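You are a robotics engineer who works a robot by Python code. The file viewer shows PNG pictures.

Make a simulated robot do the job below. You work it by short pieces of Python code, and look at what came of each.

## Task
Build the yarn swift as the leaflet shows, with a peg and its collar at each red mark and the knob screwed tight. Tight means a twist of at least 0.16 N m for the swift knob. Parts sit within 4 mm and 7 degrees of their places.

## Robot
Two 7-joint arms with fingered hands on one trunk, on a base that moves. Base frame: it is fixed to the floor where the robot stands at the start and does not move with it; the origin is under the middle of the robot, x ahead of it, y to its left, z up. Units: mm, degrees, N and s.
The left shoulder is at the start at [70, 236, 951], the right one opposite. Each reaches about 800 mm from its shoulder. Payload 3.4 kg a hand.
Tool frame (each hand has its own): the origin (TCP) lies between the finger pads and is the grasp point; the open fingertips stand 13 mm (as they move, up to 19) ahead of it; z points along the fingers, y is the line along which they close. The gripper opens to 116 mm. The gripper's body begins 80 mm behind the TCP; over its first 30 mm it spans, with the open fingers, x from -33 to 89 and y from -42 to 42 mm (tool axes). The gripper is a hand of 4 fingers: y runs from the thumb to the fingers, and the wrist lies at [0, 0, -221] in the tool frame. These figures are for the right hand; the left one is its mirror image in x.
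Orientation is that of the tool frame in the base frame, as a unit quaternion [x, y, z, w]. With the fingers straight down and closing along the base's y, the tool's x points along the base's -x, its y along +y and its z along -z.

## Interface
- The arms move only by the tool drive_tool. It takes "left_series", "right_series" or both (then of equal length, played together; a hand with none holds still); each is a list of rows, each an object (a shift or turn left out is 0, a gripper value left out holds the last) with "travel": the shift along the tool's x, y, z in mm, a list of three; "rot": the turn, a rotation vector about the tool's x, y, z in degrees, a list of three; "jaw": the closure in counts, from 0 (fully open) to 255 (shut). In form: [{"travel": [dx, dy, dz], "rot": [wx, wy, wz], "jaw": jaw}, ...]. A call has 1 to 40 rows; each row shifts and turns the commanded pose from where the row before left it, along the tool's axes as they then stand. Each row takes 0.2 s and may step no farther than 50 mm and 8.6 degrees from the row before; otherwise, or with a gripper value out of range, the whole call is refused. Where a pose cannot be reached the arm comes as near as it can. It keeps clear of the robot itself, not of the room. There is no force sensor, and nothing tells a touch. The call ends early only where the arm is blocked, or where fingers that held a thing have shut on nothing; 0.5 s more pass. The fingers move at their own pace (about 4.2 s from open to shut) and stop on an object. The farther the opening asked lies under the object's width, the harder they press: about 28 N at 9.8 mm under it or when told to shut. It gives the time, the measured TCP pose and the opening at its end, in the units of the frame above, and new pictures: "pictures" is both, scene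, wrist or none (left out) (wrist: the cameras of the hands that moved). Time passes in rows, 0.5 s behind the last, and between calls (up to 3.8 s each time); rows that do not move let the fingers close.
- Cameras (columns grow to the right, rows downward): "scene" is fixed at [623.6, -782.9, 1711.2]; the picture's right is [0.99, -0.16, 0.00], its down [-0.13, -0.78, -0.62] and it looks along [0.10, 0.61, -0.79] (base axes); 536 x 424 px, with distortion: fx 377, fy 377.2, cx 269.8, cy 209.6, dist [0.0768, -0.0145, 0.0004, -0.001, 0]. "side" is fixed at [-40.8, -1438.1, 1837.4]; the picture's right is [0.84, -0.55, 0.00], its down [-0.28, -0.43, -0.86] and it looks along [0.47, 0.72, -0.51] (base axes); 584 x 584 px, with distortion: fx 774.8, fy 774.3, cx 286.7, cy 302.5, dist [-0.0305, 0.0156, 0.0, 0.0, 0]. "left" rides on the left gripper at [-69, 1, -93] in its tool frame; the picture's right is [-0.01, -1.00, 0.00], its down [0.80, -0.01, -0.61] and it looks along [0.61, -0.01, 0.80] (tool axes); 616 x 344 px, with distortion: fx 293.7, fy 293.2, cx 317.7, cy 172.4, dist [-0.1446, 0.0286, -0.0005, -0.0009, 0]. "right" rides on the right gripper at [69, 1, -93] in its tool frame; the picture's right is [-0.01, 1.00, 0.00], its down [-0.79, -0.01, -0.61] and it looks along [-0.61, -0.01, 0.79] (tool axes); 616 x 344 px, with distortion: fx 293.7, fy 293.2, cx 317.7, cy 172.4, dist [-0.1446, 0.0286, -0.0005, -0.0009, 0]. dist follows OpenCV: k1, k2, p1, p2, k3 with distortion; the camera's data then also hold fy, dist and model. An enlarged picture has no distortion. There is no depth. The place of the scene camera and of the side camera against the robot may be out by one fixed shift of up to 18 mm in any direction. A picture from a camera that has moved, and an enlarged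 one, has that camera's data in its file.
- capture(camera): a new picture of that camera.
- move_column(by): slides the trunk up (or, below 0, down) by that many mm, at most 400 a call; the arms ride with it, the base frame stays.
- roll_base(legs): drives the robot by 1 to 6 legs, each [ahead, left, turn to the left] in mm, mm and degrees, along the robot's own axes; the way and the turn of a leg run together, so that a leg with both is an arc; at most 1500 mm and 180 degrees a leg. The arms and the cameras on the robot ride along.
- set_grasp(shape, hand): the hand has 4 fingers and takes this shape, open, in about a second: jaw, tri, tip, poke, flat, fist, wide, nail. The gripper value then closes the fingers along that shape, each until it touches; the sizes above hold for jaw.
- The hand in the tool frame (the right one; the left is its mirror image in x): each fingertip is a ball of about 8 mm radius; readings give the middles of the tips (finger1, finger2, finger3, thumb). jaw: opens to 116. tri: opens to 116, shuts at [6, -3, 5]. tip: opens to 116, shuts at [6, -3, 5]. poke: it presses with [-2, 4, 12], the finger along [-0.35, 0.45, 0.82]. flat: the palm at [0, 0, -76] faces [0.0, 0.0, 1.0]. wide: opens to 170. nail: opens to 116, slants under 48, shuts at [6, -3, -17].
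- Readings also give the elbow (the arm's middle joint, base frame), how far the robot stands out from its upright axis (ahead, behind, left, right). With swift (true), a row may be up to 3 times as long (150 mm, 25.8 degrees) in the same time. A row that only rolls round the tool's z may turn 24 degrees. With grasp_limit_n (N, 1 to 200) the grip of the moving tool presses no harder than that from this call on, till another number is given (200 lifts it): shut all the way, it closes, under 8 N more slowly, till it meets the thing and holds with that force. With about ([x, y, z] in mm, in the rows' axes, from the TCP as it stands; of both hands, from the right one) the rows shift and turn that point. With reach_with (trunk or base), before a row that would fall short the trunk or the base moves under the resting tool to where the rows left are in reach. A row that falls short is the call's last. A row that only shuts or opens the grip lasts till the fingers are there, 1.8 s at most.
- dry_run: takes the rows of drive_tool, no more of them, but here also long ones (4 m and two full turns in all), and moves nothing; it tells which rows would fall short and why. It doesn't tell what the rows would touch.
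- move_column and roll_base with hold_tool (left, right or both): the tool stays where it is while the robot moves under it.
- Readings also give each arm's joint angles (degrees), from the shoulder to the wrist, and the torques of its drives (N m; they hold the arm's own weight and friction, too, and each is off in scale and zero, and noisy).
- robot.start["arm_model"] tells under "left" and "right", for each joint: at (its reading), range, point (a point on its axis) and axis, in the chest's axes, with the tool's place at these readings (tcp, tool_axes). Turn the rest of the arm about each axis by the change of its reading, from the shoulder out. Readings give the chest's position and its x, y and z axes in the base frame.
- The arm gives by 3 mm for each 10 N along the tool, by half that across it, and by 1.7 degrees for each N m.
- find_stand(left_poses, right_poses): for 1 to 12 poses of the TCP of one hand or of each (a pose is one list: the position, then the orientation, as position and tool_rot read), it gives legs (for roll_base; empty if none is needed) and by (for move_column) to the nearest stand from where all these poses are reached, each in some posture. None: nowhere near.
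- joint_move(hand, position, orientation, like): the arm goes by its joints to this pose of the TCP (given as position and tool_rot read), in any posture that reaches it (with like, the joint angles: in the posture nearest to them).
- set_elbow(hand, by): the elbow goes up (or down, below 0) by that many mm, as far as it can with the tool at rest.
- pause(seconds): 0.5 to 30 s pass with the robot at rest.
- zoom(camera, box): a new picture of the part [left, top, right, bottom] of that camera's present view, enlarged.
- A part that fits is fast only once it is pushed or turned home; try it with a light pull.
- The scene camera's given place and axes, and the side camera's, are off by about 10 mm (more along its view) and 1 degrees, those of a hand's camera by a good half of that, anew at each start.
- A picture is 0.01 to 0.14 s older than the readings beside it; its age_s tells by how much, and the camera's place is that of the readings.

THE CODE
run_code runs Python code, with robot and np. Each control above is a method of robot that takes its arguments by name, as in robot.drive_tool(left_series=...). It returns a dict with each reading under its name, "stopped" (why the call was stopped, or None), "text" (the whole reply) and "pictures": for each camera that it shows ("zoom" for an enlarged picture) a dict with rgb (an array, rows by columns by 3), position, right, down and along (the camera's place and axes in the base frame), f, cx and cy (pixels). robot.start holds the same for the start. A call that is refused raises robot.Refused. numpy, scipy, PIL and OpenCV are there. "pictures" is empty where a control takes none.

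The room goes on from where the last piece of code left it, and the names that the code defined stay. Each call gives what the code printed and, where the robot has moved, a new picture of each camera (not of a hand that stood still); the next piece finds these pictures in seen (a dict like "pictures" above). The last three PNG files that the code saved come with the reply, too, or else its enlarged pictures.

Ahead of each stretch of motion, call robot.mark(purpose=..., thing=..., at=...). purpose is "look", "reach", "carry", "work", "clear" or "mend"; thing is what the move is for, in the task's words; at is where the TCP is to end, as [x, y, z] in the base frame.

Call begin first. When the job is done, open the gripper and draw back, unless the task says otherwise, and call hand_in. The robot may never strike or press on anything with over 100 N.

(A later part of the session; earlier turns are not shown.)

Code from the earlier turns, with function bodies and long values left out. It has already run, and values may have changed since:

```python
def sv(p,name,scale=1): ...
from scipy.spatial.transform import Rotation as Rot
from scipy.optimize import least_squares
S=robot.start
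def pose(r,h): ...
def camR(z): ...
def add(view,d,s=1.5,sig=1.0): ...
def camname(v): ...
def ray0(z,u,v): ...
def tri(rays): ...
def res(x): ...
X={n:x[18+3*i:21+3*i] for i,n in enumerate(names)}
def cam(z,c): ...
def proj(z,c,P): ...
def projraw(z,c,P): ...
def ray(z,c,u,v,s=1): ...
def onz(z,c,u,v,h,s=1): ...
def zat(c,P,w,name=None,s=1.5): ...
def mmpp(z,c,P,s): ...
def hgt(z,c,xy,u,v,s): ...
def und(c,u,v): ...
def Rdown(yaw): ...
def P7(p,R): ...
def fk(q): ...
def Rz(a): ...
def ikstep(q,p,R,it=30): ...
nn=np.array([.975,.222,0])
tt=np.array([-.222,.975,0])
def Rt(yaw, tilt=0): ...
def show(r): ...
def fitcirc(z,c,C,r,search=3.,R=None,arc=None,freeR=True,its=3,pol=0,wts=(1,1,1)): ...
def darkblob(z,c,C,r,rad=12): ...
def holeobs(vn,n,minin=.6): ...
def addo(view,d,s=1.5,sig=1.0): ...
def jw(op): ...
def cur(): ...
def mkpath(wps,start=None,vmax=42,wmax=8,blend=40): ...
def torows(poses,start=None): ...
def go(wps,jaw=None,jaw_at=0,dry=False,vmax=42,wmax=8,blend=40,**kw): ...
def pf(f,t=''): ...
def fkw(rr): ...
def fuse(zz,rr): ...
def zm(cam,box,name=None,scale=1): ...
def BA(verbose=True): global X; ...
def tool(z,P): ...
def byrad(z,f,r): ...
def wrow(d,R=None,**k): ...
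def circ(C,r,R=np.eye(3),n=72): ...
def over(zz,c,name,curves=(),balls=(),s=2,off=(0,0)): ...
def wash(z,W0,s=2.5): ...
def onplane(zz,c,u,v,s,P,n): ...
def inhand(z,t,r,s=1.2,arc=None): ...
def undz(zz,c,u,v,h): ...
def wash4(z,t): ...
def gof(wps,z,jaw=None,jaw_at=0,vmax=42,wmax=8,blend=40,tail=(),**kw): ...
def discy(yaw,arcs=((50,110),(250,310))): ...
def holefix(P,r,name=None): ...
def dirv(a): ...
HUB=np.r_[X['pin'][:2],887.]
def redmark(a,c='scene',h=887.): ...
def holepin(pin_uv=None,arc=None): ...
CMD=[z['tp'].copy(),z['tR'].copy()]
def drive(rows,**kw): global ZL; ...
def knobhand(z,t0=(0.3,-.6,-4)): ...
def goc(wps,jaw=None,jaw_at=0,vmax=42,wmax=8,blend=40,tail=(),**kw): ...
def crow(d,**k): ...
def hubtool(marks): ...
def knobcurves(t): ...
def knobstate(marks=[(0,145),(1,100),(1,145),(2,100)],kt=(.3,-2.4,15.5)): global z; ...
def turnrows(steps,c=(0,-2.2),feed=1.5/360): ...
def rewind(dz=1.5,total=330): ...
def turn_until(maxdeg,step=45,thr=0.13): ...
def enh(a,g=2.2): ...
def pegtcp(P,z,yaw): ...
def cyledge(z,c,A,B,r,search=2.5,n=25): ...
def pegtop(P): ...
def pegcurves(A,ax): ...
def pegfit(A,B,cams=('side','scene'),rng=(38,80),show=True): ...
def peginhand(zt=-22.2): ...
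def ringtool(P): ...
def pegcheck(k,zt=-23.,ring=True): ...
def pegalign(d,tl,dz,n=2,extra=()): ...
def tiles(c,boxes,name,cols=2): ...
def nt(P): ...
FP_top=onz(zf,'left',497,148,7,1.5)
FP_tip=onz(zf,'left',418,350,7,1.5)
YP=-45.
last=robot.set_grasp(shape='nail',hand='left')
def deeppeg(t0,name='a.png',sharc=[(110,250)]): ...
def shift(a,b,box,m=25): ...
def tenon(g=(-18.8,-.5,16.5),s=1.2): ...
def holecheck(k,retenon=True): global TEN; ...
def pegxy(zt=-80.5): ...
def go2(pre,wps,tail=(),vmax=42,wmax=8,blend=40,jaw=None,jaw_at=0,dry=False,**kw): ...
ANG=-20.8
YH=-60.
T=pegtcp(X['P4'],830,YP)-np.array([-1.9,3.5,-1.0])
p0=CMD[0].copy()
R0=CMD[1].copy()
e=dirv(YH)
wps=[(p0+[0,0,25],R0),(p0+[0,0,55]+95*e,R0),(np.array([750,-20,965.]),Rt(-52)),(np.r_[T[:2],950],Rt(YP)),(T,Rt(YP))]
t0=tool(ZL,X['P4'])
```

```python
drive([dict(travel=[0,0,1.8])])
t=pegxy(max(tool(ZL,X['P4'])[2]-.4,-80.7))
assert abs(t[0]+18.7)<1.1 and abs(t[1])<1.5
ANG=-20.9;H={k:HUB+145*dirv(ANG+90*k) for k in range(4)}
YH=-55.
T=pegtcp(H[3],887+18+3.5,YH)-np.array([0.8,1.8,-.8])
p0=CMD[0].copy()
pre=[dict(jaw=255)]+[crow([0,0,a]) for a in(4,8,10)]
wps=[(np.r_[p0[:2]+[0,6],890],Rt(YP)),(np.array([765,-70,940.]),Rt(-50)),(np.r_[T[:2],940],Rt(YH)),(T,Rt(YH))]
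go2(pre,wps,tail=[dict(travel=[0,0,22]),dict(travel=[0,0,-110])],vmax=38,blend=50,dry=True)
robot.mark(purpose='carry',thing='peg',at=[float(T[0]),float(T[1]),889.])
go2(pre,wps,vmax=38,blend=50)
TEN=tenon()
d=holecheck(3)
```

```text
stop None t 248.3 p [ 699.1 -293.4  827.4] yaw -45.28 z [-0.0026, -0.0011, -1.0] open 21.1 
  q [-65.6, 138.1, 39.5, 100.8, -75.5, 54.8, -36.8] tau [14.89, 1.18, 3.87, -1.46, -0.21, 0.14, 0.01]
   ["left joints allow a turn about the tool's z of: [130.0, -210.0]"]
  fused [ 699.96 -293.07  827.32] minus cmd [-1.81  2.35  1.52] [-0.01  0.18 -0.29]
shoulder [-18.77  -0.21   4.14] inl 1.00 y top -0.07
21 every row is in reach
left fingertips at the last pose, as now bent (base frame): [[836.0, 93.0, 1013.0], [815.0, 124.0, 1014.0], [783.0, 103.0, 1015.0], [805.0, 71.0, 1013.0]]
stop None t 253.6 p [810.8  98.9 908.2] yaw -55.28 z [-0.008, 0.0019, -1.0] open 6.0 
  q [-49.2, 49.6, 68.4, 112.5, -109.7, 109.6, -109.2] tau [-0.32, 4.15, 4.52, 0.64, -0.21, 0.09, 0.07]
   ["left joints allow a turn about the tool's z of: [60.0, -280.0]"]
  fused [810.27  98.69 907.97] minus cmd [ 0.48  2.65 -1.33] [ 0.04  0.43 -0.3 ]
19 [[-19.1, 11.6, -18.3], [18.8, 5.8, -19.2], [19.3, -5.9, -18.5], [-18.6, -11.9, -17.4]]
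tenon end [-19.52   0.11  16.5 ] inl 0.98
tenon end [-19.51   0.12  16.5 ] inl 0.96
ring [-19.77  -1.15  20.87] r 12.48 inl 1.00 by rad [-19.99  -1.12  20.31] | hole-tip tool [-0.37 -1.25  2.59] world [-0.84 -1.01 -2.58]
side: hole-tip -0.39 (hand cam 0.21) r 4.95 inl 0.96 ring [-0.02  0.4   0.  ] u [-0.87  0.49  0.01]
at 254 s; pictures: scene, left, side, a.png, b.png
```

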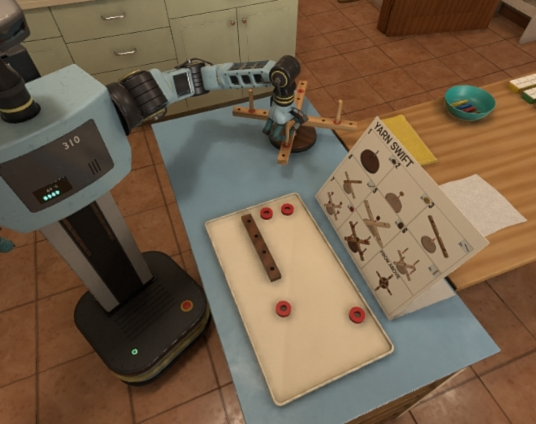

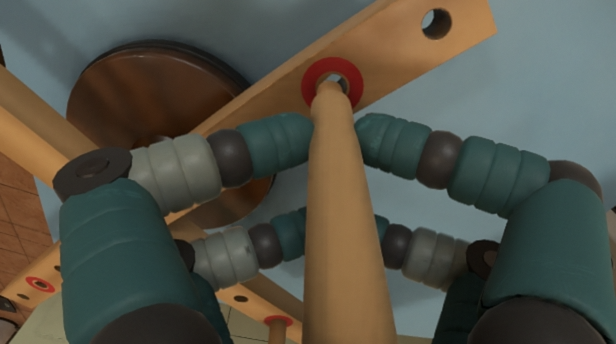

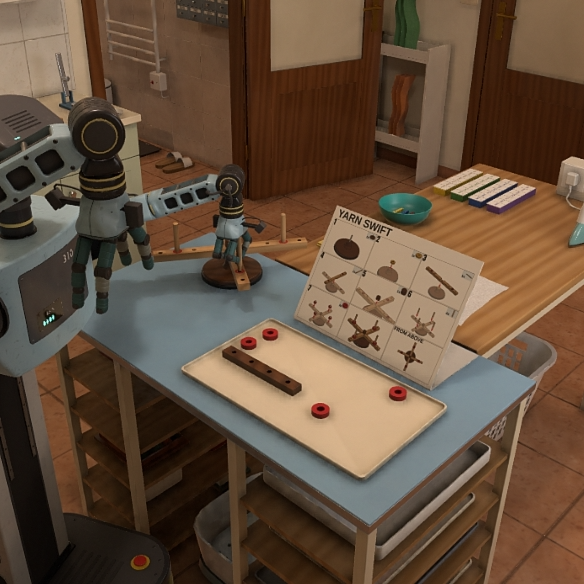

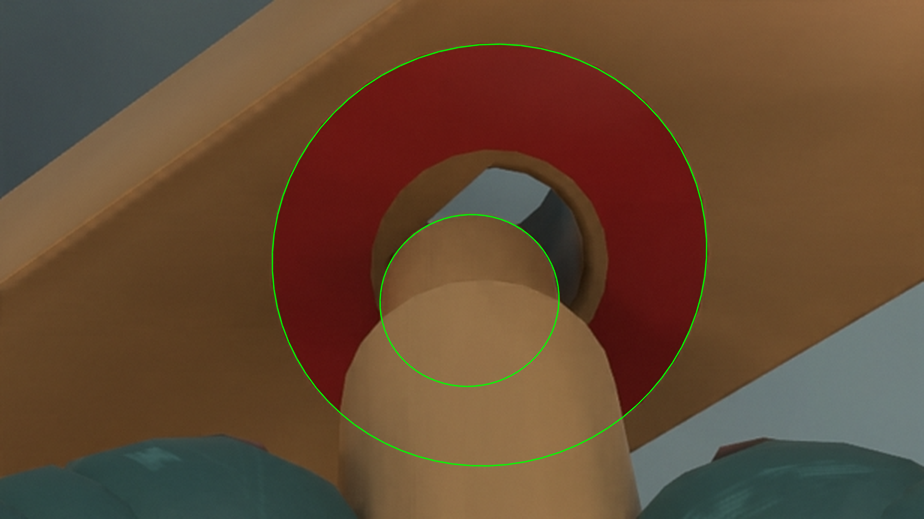

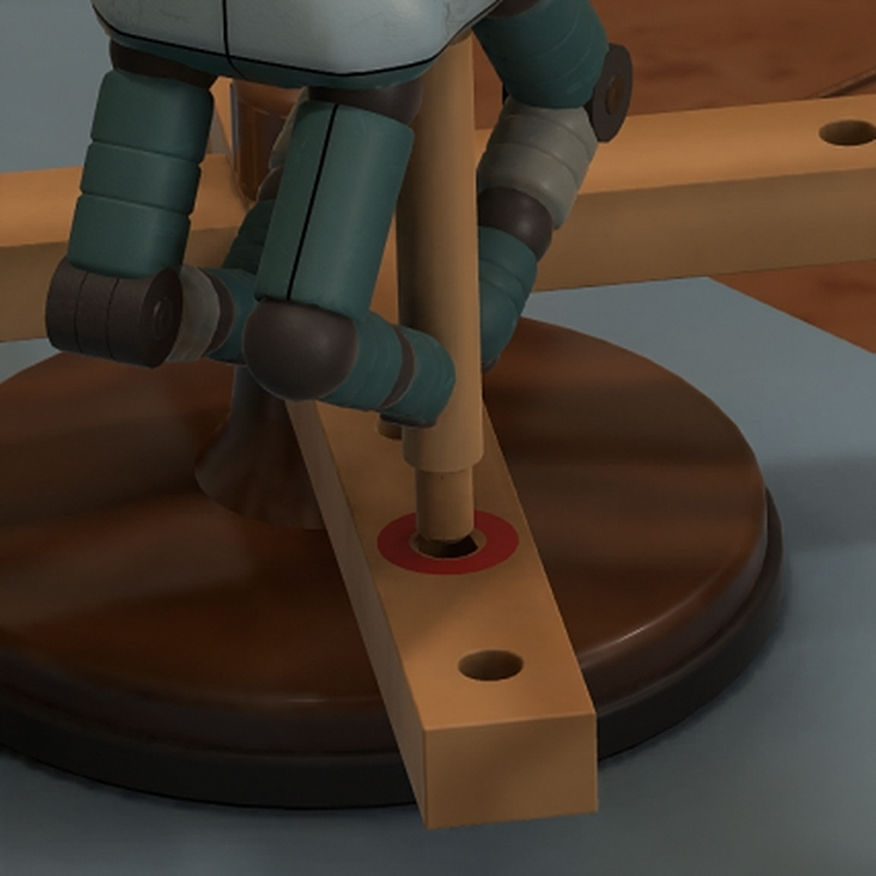

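```python
drive([dict(travel=[-.9,-1.1,1.]),dict(travel=[0,0,1.])])
d=holecheck(3)
if abs(d[0]-.5)<1.2 and abs(d[1])<1.2:
    drive([dict(travel=[float(.8*(d[0]-.55)),float(.8*d[1]),1.]),dict(travel=[0,0,1.8]),dict(travel=[0,0,1.8])])
    d=holecheck(3,False)
```

```text
stop None t 254.4 p [811.1  97.6 905.6] yaw -55.28 z [-0.008, 0.0019, -1.0] open 6.0 
  q [-49.2, 49.4, 68.1, 112.7, -109.8, 109.4, -109.0] tau [0.75, 4.71, 4.47, 0.48, -0.19, 0.11, 0.06]
   ["left joints allow a turn about the tool's z of: [60.0, -280.0]"]
  fused [810.88  97.6  905.59] minus cmd [ 1.47  2.93 -1.71] [ 0.06  0.47 -0.28]
tenon end [-19.53   0.1   16.5 ] inl 0.96
ring [-19.58   0.06  18.49] r 12.41 inl 1.00 by rad [-19.55   0.06  18.57] | hole-tip tool [-0.03 -0.04  0.53] world [-0.02 -0.05 -0.53]
side: hole-tip -0.60 (hand cam -0.01) r 5.00 inl 0.96 ring [-0.02  0.4   0.  ] u [-0.87  0.5   0.01]
stop None t 255.4 p [810.7  96.6 901.5] yaw -55.28 z [-0.008, 0.0019, -1.0] open 6.0 
  q [-49.3, 49.3, 67.3, 112.6, -110.1, 108.6, -108.9] tau [0.62, 4.8, 4.58, 0.45, -0.19, 0.13, -0.01]
   ["left joints allow a turn about the tool's z of: [60.0, -280.0]"]
  fused [810.82  96.51 901.87] minus cmd [ 1.18  2.24 -0.83] [ 0.03  0.45 -0.24]
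ring [-18.35   0.46  14.78] r 12.51 inl 1.00 by rad [-18.68   0.49  13.99] | hole-tip tool [ 1.02  0.37 -3.62] world [-0.25  1.05  3.62]
side: hole-tip 0.10 (hand cam 0.76) r 4.82 inl 0.88 ring [-0.03  0.24  0.  ] u [-0.87  0.5   0.01]
at 255 s; pictures: scene, left, side, a.png, b.png
```

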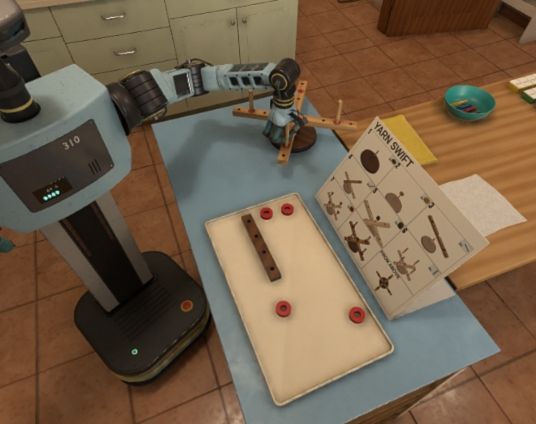

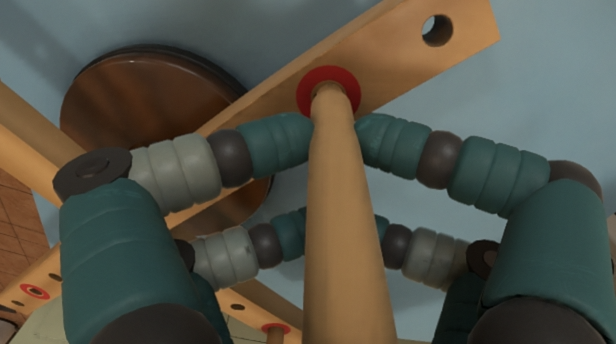

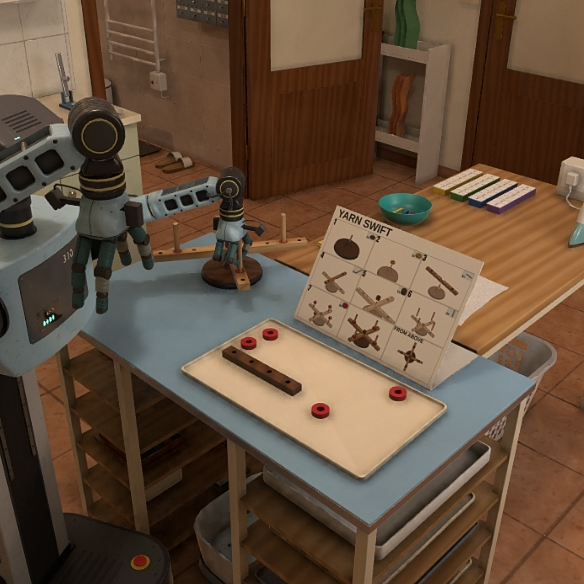

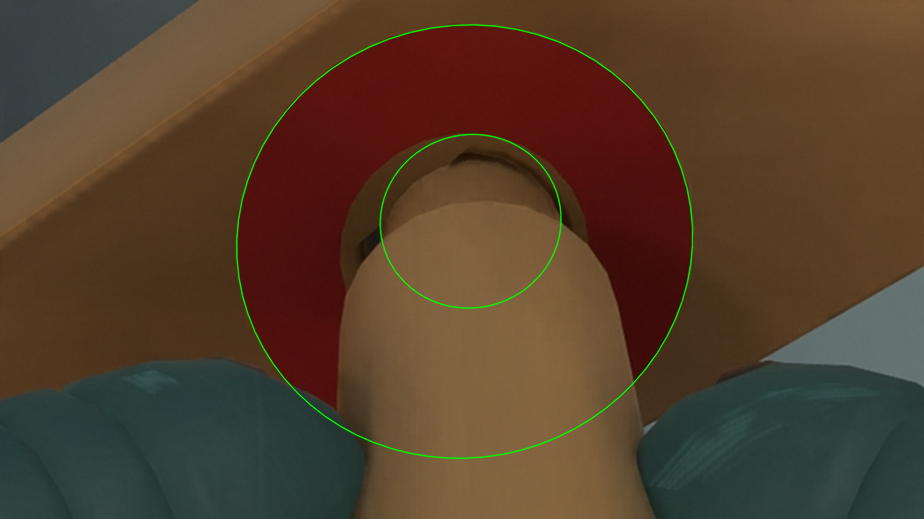

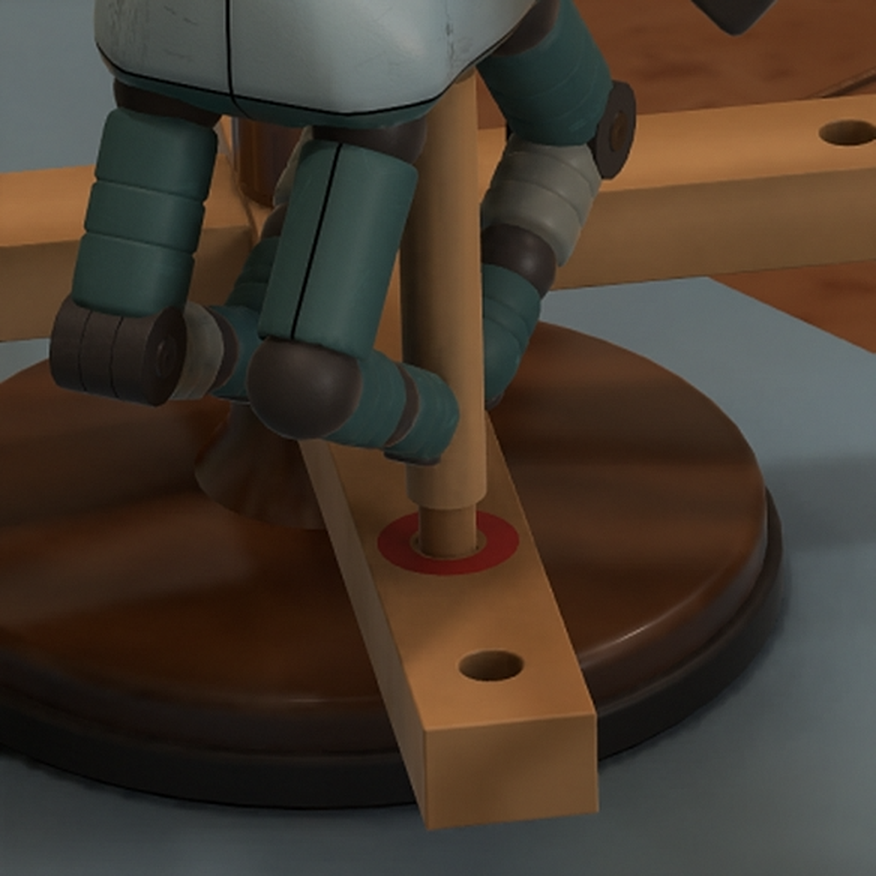

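```python
drive([dict(travel=[.2,.2,3])]+[dict(travel=[0,0,a]) for a in(4,3.5,2)])
zs=zat('side',H[3]+[0,0,20],60,'a.png',1.2)
robot.mark(purpose='clear',thing='peg',at=[810,96,1003])
drive([dict(travel=[0,0,-2.]),dict(jaw=jw(30))])
p0=CMD[0].copy()
go2([],[(np.r_[p0[:2],1003],CMD[1].copy())])
print(last['text'])
def W(n,t,z=0): return np.r_[n*np.array(nn)[:2]+t*np.array(tt)[:2],z]
route=[(201,-115),(100,470),(330,680),(1050,680),(1400,600)]
zsc=zm('scene',[0,0,536,424])
over(zsc,'scene','b.png',[circ(W(*r_),290) for r_ in route],s=2)
sv(S['pictures']['scene'],'c.png',2)
```

```text
stop None t 256.5 p [810.4  97.1 888.8] yaw -55.28 z [-0.008, 0.0019, -1.0] open 6.0 
  q [-49.5, 48.7, 65.5, 112.3, -111.1, 106.5, -109.2] tau [0.53, 4.32, 4.53, 0.6, -0.21, 0.12, 0.0]
   ["left joints allow a turn about the tool's z of: [60.0, -280.0]"]
  fused [810.68  96.14 888.73] minus cmd [ 0.99  1.59 -1.47] [ 0.06  0.44 -0.23]
stop None t 257.8 p [810.4  95.8 891.1] yaw -55.28 z [-0.008, 0.0019, -1.0] open 30.1 
  q [-49.5, 48.8, 65.8, 112.3, -110.9, 106.9, -109.2] tau [0.23, 4.56, 4.54, 0.71, -0.16, 0.15, 0.05]
   ["left joints allow a turn about the tool's z of: [60.0, -280.0]"]
  fused [810.78  96.02 891.47] minus cmd [ 1.09  1.47 -0.73] [ 0.04  0.45 -0.25]
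stop None t 259.7 p [ 808.6   97.3 1000.2] yaw -55.28 z [-0.008, 0.0019, -1.0] open 30.5 
  q [-63.9, 58.3, 89.4, 111.3, -95.0, 115.3, -104.3] tau [0.85, 2.87, 4.61, -0.37, -0.19, 0.18, 0.0]
   ["left joints allow a turn about the tool's z of: [60.0, -270.0]"]
  fused [ 809.14   97.09 1000.8 ] minus cmd [-0.55  2.54 -2.2 ] [ 0.03  0.41 -0.31]
5 [[-19.1, 23.4, -16.9], [19.1, 23.6, -17.3], [19.4, -23.4, -16.2], [-18.7, -23.9, -16.8]]
time_s: 259.7
left_position: [808.6, 97.3, 1000.2]
left_tool_rot: [0.464, 0.886, -0.001, -0.004]
left_opening: 30.5
left_shape: nail
left_fingertips: [[-19.1, 23.4, -16.9], [19.1, 23.6, -17.3], [19.4, -23.4, -16.2], [-18.7, -23.9, -16.8]]
left_joint angles: [-63.9, 58.3, 89.4, 111.3, -95.0, 115.3, -104.3]
left_joint torques: [0.85, 2.87, 4.61, -0.37, -0.19, 0.18, 0.0]
left_elbow: [583.0, 258.4, 1097.8]
right_position: [286.1, -504.3, 1295.7]
right_tool_rot: [0.443, 0.897, 0.0, 0.0]
right_opening: 115.6
right_shape: jaw
right_fingertips: [[19.2, 66.2, 4.5], [-18.4, 65.2, 5.0], [-18.8, -66.0, 5.2], [18.7, -65.3, 5.5]]
right_joint angles: [-18.9, 146.3, 56.2, 78.2, -37.9, 114.2, 128.4]
right_joint torques: [8.27, 2.33, 3.12, -3.72, 0.05, -0.04, -0.01]
right_elbow: [32.9, -422.8, 1372.2]
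left joints allow a turn about the tool's z of: [60.0, -270.0]
trunk travel left (down, up): [-656.0, 284.0]
robot x, y, heading: [221.9, -67.4, -52.2]
stands out: [436.0, 263.0, 643.0, 444.0]
chest position: [221.9, -67.1, 1149.6]
chest axes: [[0.6097, -0.7926, -0.0012], [0.7926, 0.6097, -0.001], [0.0015, -0.0003, 1.0]]
at 260 s; pictures: scene, left, side, a.png, b.png, c.png
```

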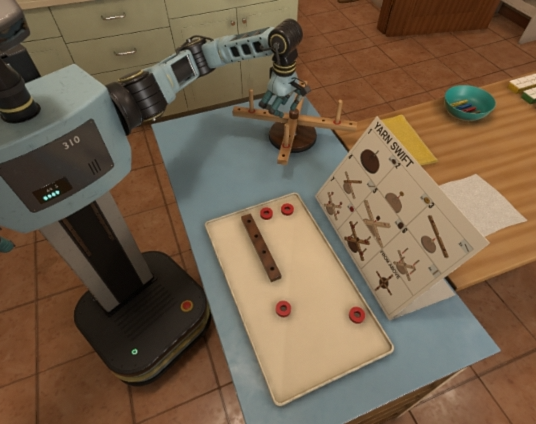

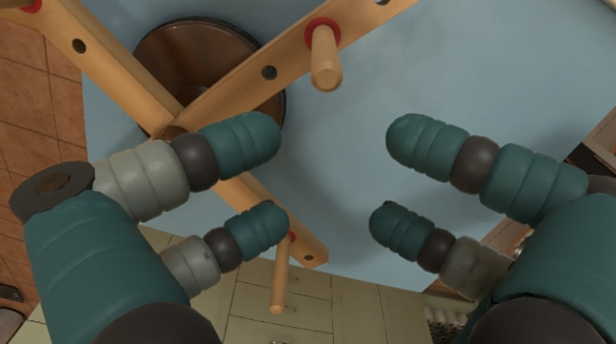

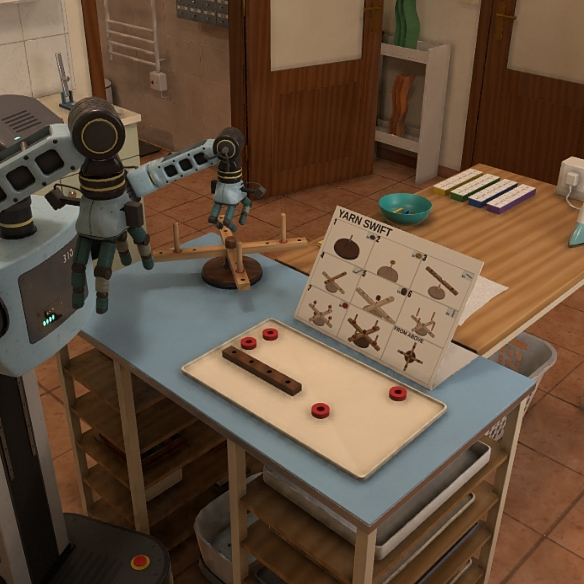

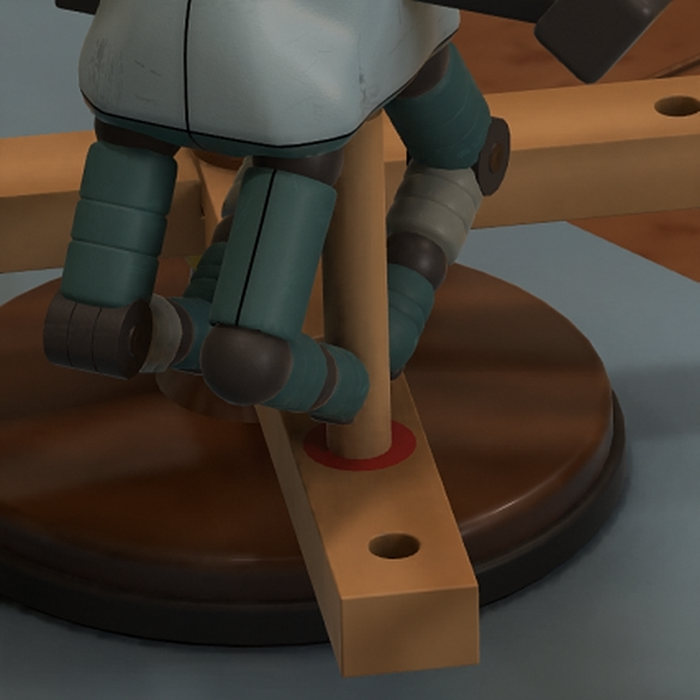

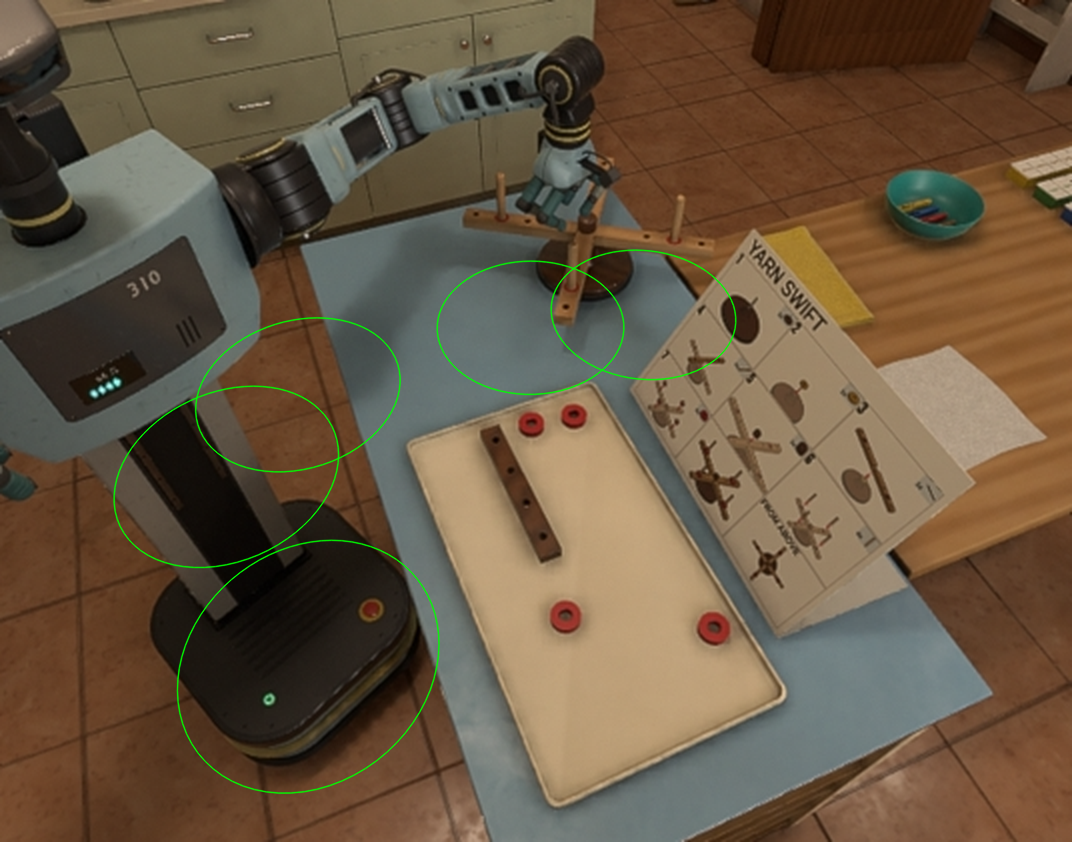

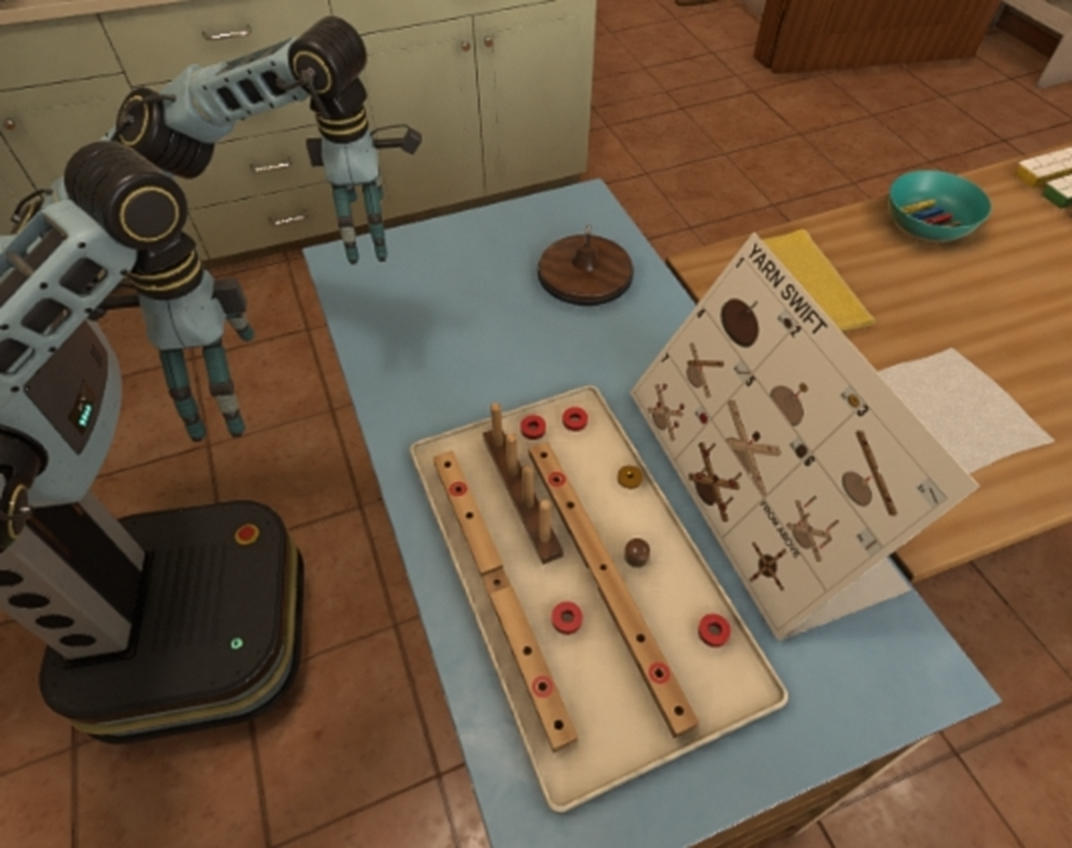

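```python
KB='robot x, y, heading'
def after(r,b0=None,dz=0):
    global last,ZL
    last=r
    if b0 is not None:
        b1=r[KB];Q=Rz(b1[2]-b0[2]);CMD[0]=Q@(CMD[0]-np.r_[b0[:2],0])+np.r_[b1[:2],0];CMD[1]=Q@CMD[1]
    CMD[0]=CMD[0]+[0,0,dz]
    ZL=fuse(dict(robot.capture(camera='left')['pictures']['left']),last)
    print('stop',r['stopped'],'t',r['time_s'],'base',r[KB],nt(np.r_[r[KB][:2],0]),'tcp',ZL['tp'],'minus cmd',ZL['tp']-CMD[0],'q',r['left_joint angles'])
def mklegs(pts):
    """pts: (n,t,heading in world or None)"""
    b=np.array(last[KB],float);legs=[]
    for n_,t_,h in pts:
        P=W(n_,t_);h=b[2] if h is None else h;a=np.radians(h-b[2])
        d=Rz(-(b[2]+h)/2)@(P-np.r_[b[:2],0])*(1 if abs(a)<1e-6 else (a/2)/np.sin(a/2))
        legs.append([float(round(d[0],1)),float(round(d[1],1)),float(round(h-b[2],1))]);b=np.r_[P[:2],h]
    return legs
def roll(legs,**kw):
    b0=last[KB];after(robot.roll_base(legs=legs,**kw),b0)
def column(by,**kw):
    t0=last['trunk travel left (down, up)'][1];r=robot.move_column(by=by,**kw)
    after(r,None,0 if kw.get('hold_tool') in('left','both') else t0-r['trunk travel left (down, up)'][1])
legs=mklegs([(130,470,None),(340,660,None),(1050,660,None),(1400,600,-122.)]);print(legs)
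FP=(FP_top+FP_tip)/2
robot.mark(purpose='mend',thing='fallen peg',at=[float(FP[0]),float(FP[1]),0.])
roll(legs)
print(last['text'])
```

```text
[[-560.4, 182.2, 0.0], [-83.6, 270.6, 0.0], [299.7, 643.6, 0.0], [-1.3, 378.0, -69.8]]
stop None t 271.4 base [1246.1, 878.5, -124.2] [1410.  580.    0.] tcp [1585.85  366.87 1001.33] minus cmd [ 4.09 -2.65 -1.67] q [-63.9, 58.2, 89.4, 111.6, -94.9, 115.3, -104.0]
time_s: 271.4
left_position: [1585.6, 368.1, 1000.5]
left_tool_rot: [0.895, 0.446, 0.001, -0.003]
left_opening: 30.5
left_shape: nail
left_fingertips: [[-19.1, 23.4, -16.9], [19.1, 23.6, -17.3], [19.4, -23.4, -16.2], [-18.7, -23.9, -16.8]]
left_joint angles: [-63.9, 58.2, 89.4, 111.6, -94.9, 115.3, -104.0]
left_joint torques: [0.07, 3.15, 4.47, -0.47, -0.25, 0.11, 0.0]
left_elbow: [1669.7, 634.4, 1097.0]
right_position: [851.6, 675.4, 1295.7]
right_tool_rot: [0.884, 0.468, 0.0, 0.003]
right_opening: 115.6
right_shape: jaw
right_fingertips: [[19.2, 66.2, 4.5], [-18.4, 65.2, 5.0], [-18.8, -66.0, 5.2], [18.7, -65.3, 5.5]]
right_joint angles: [-18.8, 146.0, 56.2, 78.5, -38.0, 113.9, 128.5]
right_joint torques: [7.75, 3.23, 3.33, -3.76, 0.14, -0.1, 0.01]
right_elbow: [849.4, 944.4, 1370.3]
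trunk travel left (down, up): [-656.0, 284.0]
robot x, y, heading: [1246.1, 878.5, -124.2]
stands out: [435.0, 263.0, 641.0, 446.0]
chest position: [1245.2, 871.6, 1150.1]
chest axes: [[-0.5605, -0.8281, -0.0011], [0.8281, -0.5605, -0.0005], [-0.0003, -0.0012, 1.0]]
cut short: leg 4
at 271 s; pictures: scene, right, left, side
```

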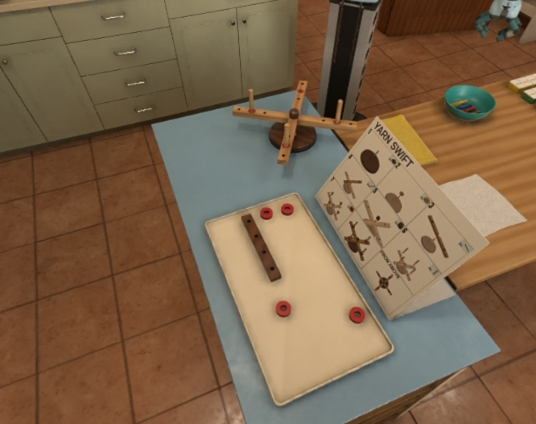

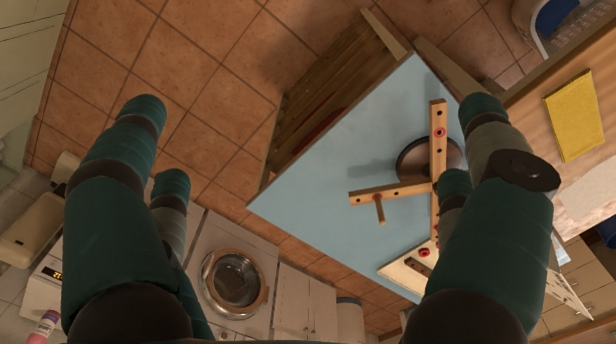

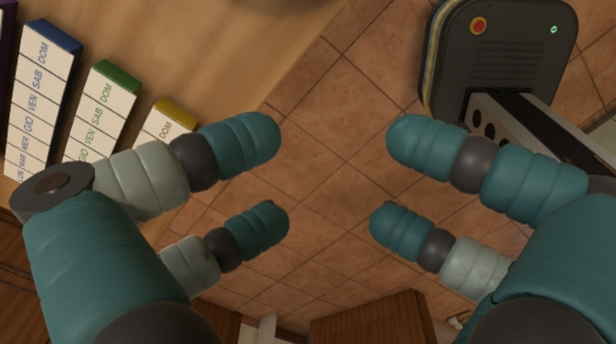

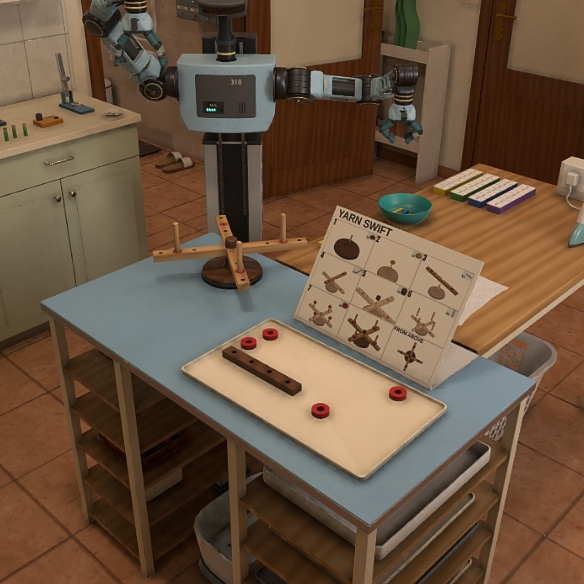

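```python
YF=float(np.degrees(np.arctan2(*(FP_top-FP_tip)[1::-1])));print(YF)
CMD[0]=ZL['tp']+[0,0,1.5]
wps=[(W(1450,70,975),Rt(-90)),(W(1340,150,860),Rt(-50)),(W(1315,150,680),Rt(YF))]
go2([],wps,tail=[dict(travel=[0,-95,127])],dry=True,blend=70)
go2([],wps,blend=70,jaw=jw(26))
print(last['left_elbow'],nt(np.array(last['left_elbow'])),nt(ZL['tp']),last['chest position'])
sv(robot.capture(camera='left')['pictures']['left'],'a.png',2)
```

```text
-1.394340321660813
19 left hand would fall short: row 16, 17, 18, 19 (row 16: joint 1, 2 at its end (1 is at the shoulder); short by 14.0 mm and 4.0 degrees; another posture of the arm reaches the last pose; with reach_with the robot looks for a place from which the rows are in reach)
left fingertips at the last pose, as now bent (base frame): [[1265.0, 368.0, 569.0], [1227.0, 369.0, 569.0], [1226.0, 323.0, 569.0], [1264.0, 321.0, 569.0]]
Traceback (most recent call last):
  File "code131", line 5, in <module>
    go2([],wps,blend=70,jaw=jw(26))
    ~~~^^^^^^^^^^^^^^^^^^^^^^^^^^^^
  File "code121", line 10, in go2
    if not txt.startswith('every row is in reach'): raise RuntimeError(txt)
                                                    ^^^^^^^^^^^^^^^^^^^^^^^
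RuntimeError: left hand would fall short: row 16, 17, 18 (row 16: joint 1, 2 at its end (1 is at the shoulder); short by 14.0 mm and 4.0 degrees; another posture of the arm reaches the last pose; with reach_with the robot looks for a place from which the rows are in reach)
left fingertips at the last pose, as now bent (base frame): [[1268.0, 462.0, 696.0], [1230.0, 463.0, 696.0], [1229.0, 417.0, 696.0], [1267.0, 415.0, 696.0]]
at 271 s; pictures: scene, side
```

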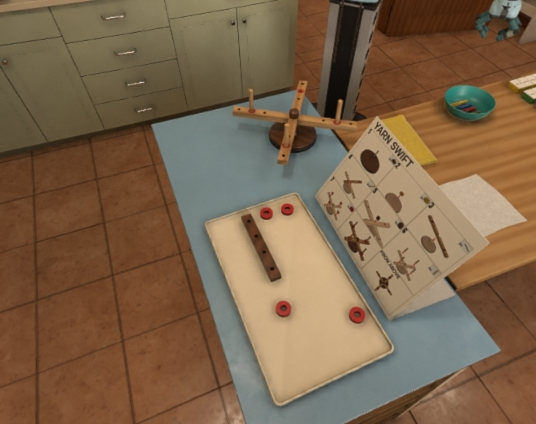

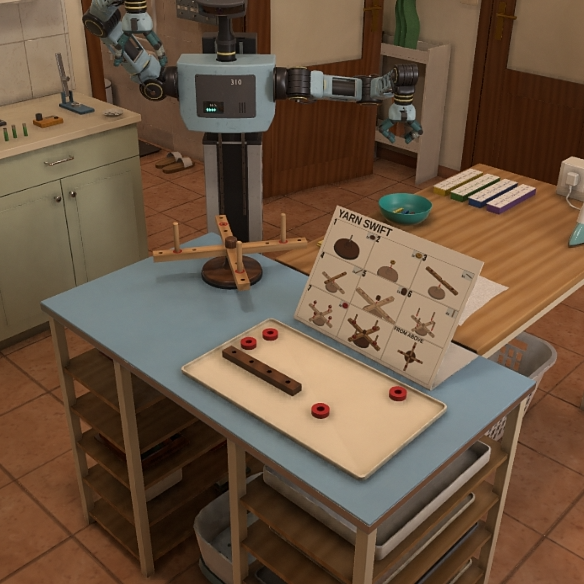

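```python
AM=robot.start['arm_model']['left']
def fk(q):
    Rm=np.eye(3);t=np.zeros(3);pts=[]
    for i in range(7):
        p=np.array(AM['point'][i]);a=np.array(AM['axis'][i]);pts.append(Rm@p+t)
        Q=Rot.from_rotvec(a/np.linalg.norm(a)*np.radians(q[i]-AM['at'][i])).as_matrix()
        t=Rm@(p-Q@p)+t;Rm=Rm@Q
    Cx=np.array(last['chest axes']).T;c=np.array(last['chest position'])
    return c+Cx@(Rm@AM['tcp']+t),Cx@Rm@np.array(AM['tool_axes']).T,[c+Cx@p for p in pts]
RG=np.array(AM['range'])
def ik(p,R,q0,w=.02):
    def rs(q):
        pp,RR,_=fk(q);return np.r_[pp-p,3*np.degrees(Rot.from_matrix(RR@R.T).as_rotvec()),w*(q-q0)]
    so=least_squares(rs,np.clip(q0,RG[:,0]+1,RG[:,1]-1),bounds=(RG[:,0],RG[:,1]));return so.x,np.linalg.norm(so.fun[:6])
print(fk(last['left_joint angles'])[0],last['left_position'],fk(last['left_joint angles'])[2][3],last['left_elbow'])
qF,e=ik(np.r_[FP[:2],553],Rt(YF),np.array([40,30,-60,60,-100,50,60.]));print(np.round(qF),e,nt(fk(qF)[2][3]))
qA,e=ik(W(1315,150,680),Rt(YF),np.array([30,40,-60,100,-100,60,60.]));print(np.round(qA),e,nt(fk(qA)[2][3]))
q0=np.array(last['left_joint angles'])
for s in np.linspace(0,1,9):
    p,R,pts=fk(q0+(qA-q0)*s);print(round(s,2),nt(p),'z',np.round(R[:,2],2),'elbow',nt(pts[3]),'wrist',nt(pts[5]))
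for wps in([(W(1700,130,880),Rt(-115)),(W(1660,135,770),Rt(-100)),(W(1480,140,720),Rt(-50)),(W(1315,150,680),Rt(YF))],
           [(W(1600,110,860),Rt(-110)),(W(1560,135,760),Rt(-80)),(W(1315,150,680),Rt(YF))]):
    go2([],wps,tail=[dict(travel=[0,-95,127])],dry=True,blend=60)
```

```text
[1587.14  368.87 1001.93] [1585.6, 368.1, 1000.5] [1668.49  633.23 1096.59] [1669.7, 634.4, 1097.0]
[  37.   36.  -74.   58. -119.   54.   58.] 0.0043864238142396475 [1507.  152.  965.]
[  28.   57.  -64.  109. -129.   74.   83.] 0.010961586423171688 [1601.  135. 1005.]
0.0 [1629.    7. 1002.] z [-0.  0. -1.] elbow [1767.  247. 1097.] wrist [1630.    6. 1223.]
0.12 [1591.    4.  938.] z [-0.06  0.05 -1.  ] elbow [1754.  236. 1068.] wrist [1600.  -10. 1159.]
0.25 [1542.    9.  881.] z [-0.09  0.09 -0.99] elbow [1737.  224. 1042.] wrist [1557.  -15. 1100.]
0.38 [1488.   23.  831.] z [-0.1   0.12 -0.99] elbow [1716.  210. 1022.] wrist [1504.   -8. 1050.]
0.5 [1433.   45.  791.] z [-0.1   0.13 -0.99] elbow [1692.  195. 1007.] wrist [1449.   12. 1009.]
0.62 [1385.   72.  758.] z [-0.09  0.12 -0.99] elbow [1668.  180.  998.] wrist [1397.   41.  977.]
0.75 [1347.  102.  730.] z [-0.06  0.1  -0.99] elbow [1644.  165.  995.] wrist [1355.   77.  950.]
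0.88 [1323.  129.  704.] z [-0.03  0.06 -1.  ] elbow [1621.  150.  997.] wrist [1327.  115.  925.]
1.0 [1315.  150.  680.] z [ 0.  0. -1.] elbow [1601.  135. 1005.] wrist [1315.  150.  901.]
23 every row is in reach
left fingertips at the last pose, as now bent (base frame): [[1265.0, 368.0, 569.0], [1227.0, 369.0, 569.0], [1226.0, 323.0, 569.0], [1264.0, 321.0, 569.0]]
21 every row is in reach
left fingertips at the last pose, as now bent (base frame): [[1266.0, 368.0, 569.0], [1228.0, 369.0, 569.0], [1227.0, 323.0, 569.0], [1265.0, 321.0, 569.0]]
at 271 s; pictures: scene, side
```

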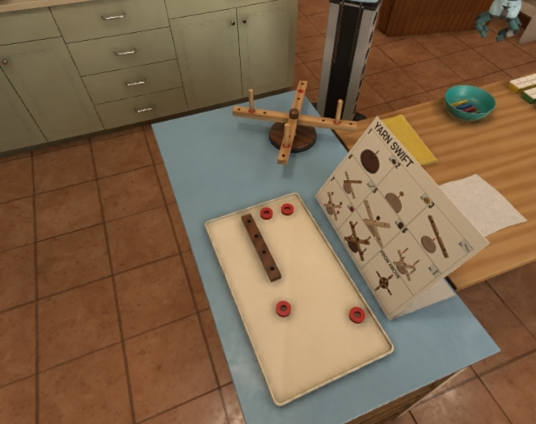

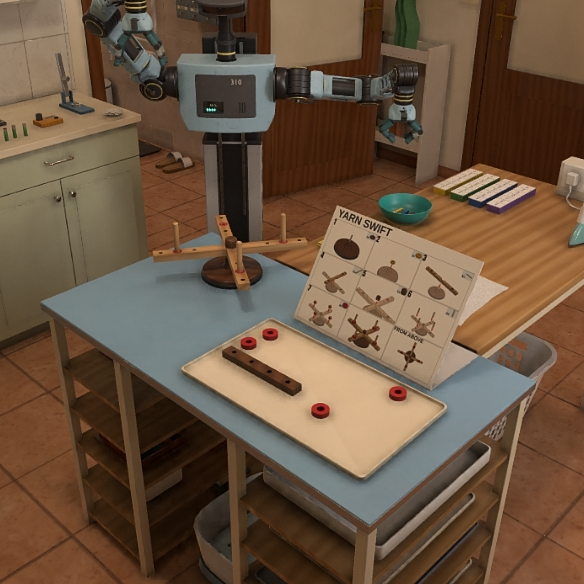

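```python
wps=[(W(1610,120,860),Rt(-112)),(W(1560,140,760),Rt(-75)),(W(1315,150,680),Rt(YF))]
go2([],wps,blend=60,jaw=jw(26))
print(last['left_elbow'],nt(np.array(last['left_elbow'])),nt(ZL['tp']),last['chest position'],nt(np.array(last['right_position'])),nt(np.array(last['right_elbow'])))
sv(robot.capture(camera='left')['pictures']['left'],'a.png',2)
```

```text
stop None t 276.5 p [1249.4  439.7  681.3] yaw -1.61 z [-0.0039, 0.0081, -1.0] open 25.9 
  q [-3.8, 32.8, -20.6, 109.8, -150.7, 92.7, 60.0] tau [6.95, 2.27, 2.67, 2.3, -0.11, 0.17, -0.01]
   ["left joints allow a turn about the tool's z of: [260.0, -120.0]"]
  fused [1248.4   439.81  680.69] minus cmd [-0.43  1.63  0.69] [ 0.44  0.22 -0.2 ]
20 [[-18.6, 21.1, -17.8], [19.0, 21.6, -18.2], [19.1, -21.5, -17.3], [-19.1, -21.2, -16.9]]
[1510.2, 595.5, 912.3] [1605.  245.  912.] [1315.  152.  681.] [1244.2, 871.9, 1148.8] [ 980.  469. 1296.] [1039.  734. 1373.]
at 277 s; pictures: scene, left, side, a.png
```

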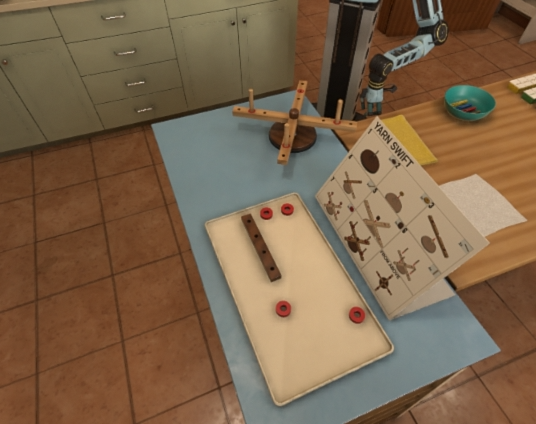

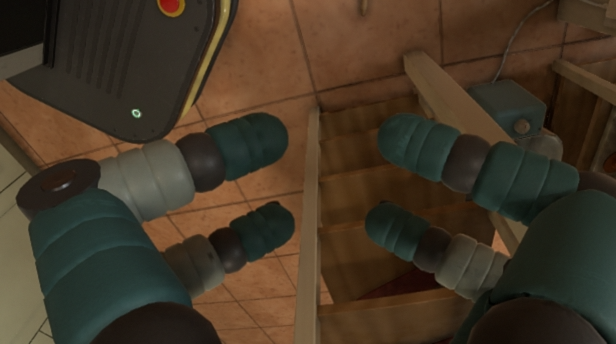

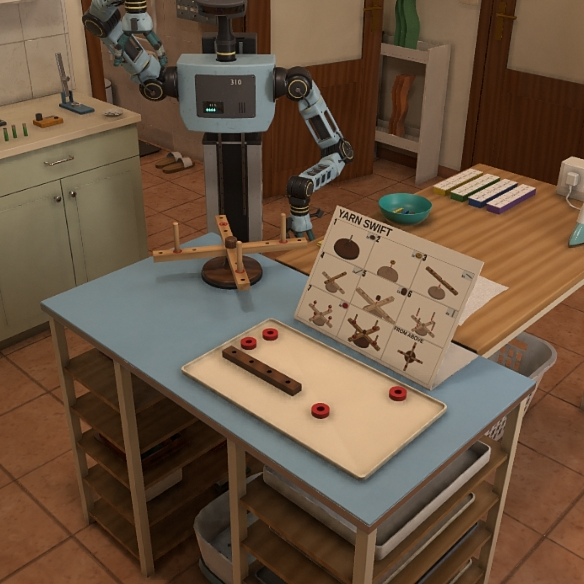

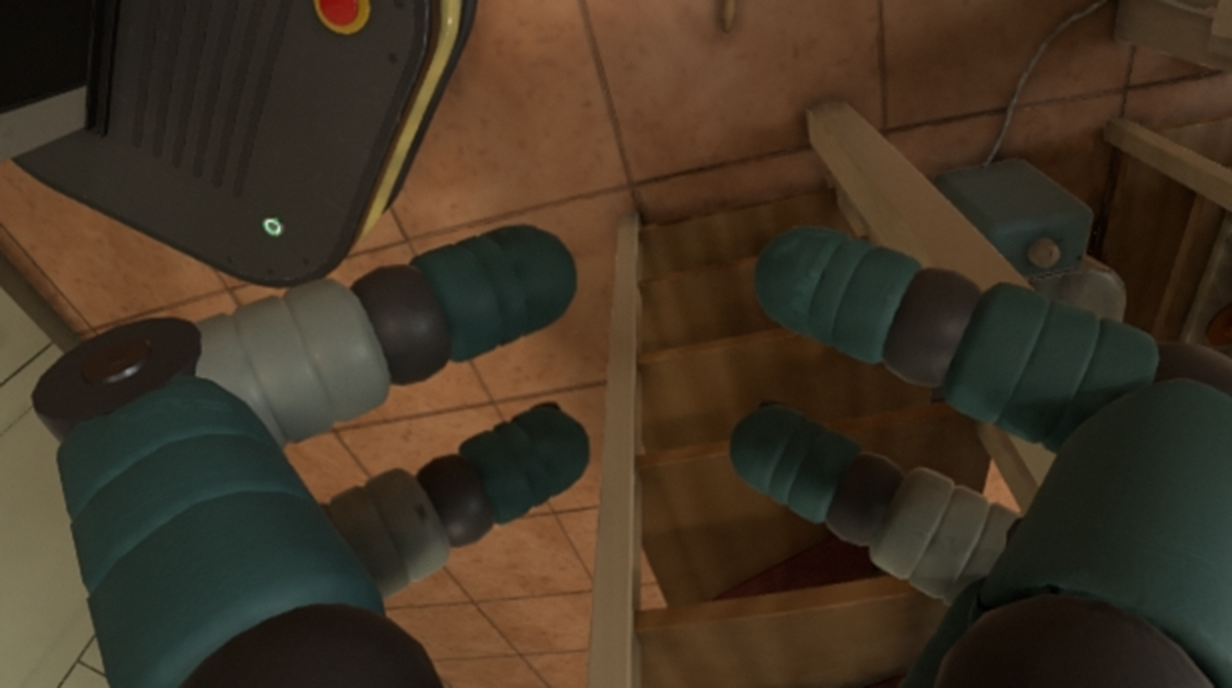

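```python
column(-400);column(-160)
print(last['left_elbow'],last['right_position'],last['chest position'])
z=zm('left',[0,0,616,344],'a.png',2)
print(tool(ZL,FP_top),tool(ZL,FP_tip))
```

```text
stop None t 282.0 base [1246.0, 878.6, -124.2] [1410.  580.    0.] tcp [1248.27  439.79  279.87] minus cmd [-0.55  1.61 -0.13] q [-3.8, 32.9, -20.5, 109.8, -150.6, 92.6, 60.0]
stop None t 284.4 base [1246.0, 878.6, -124.2] [1410.  580.    0.] tcp [1248.91  439.88  121.08] minus cmd [0.09 1.7  1.08] q [-3.7, 33.0, -20.6, 110.0, -150.5, 92.8, 60.2]
[1513.6, 595.8, 352.1] [849.8, 676.1, 736.7] [1244.5, 873.9, 588.9]
[ -50.   -100.75  113.2 ] [  50.24 -101.07  113.55]
at 284 s; pictures: scene, right, left, side, a.png
```

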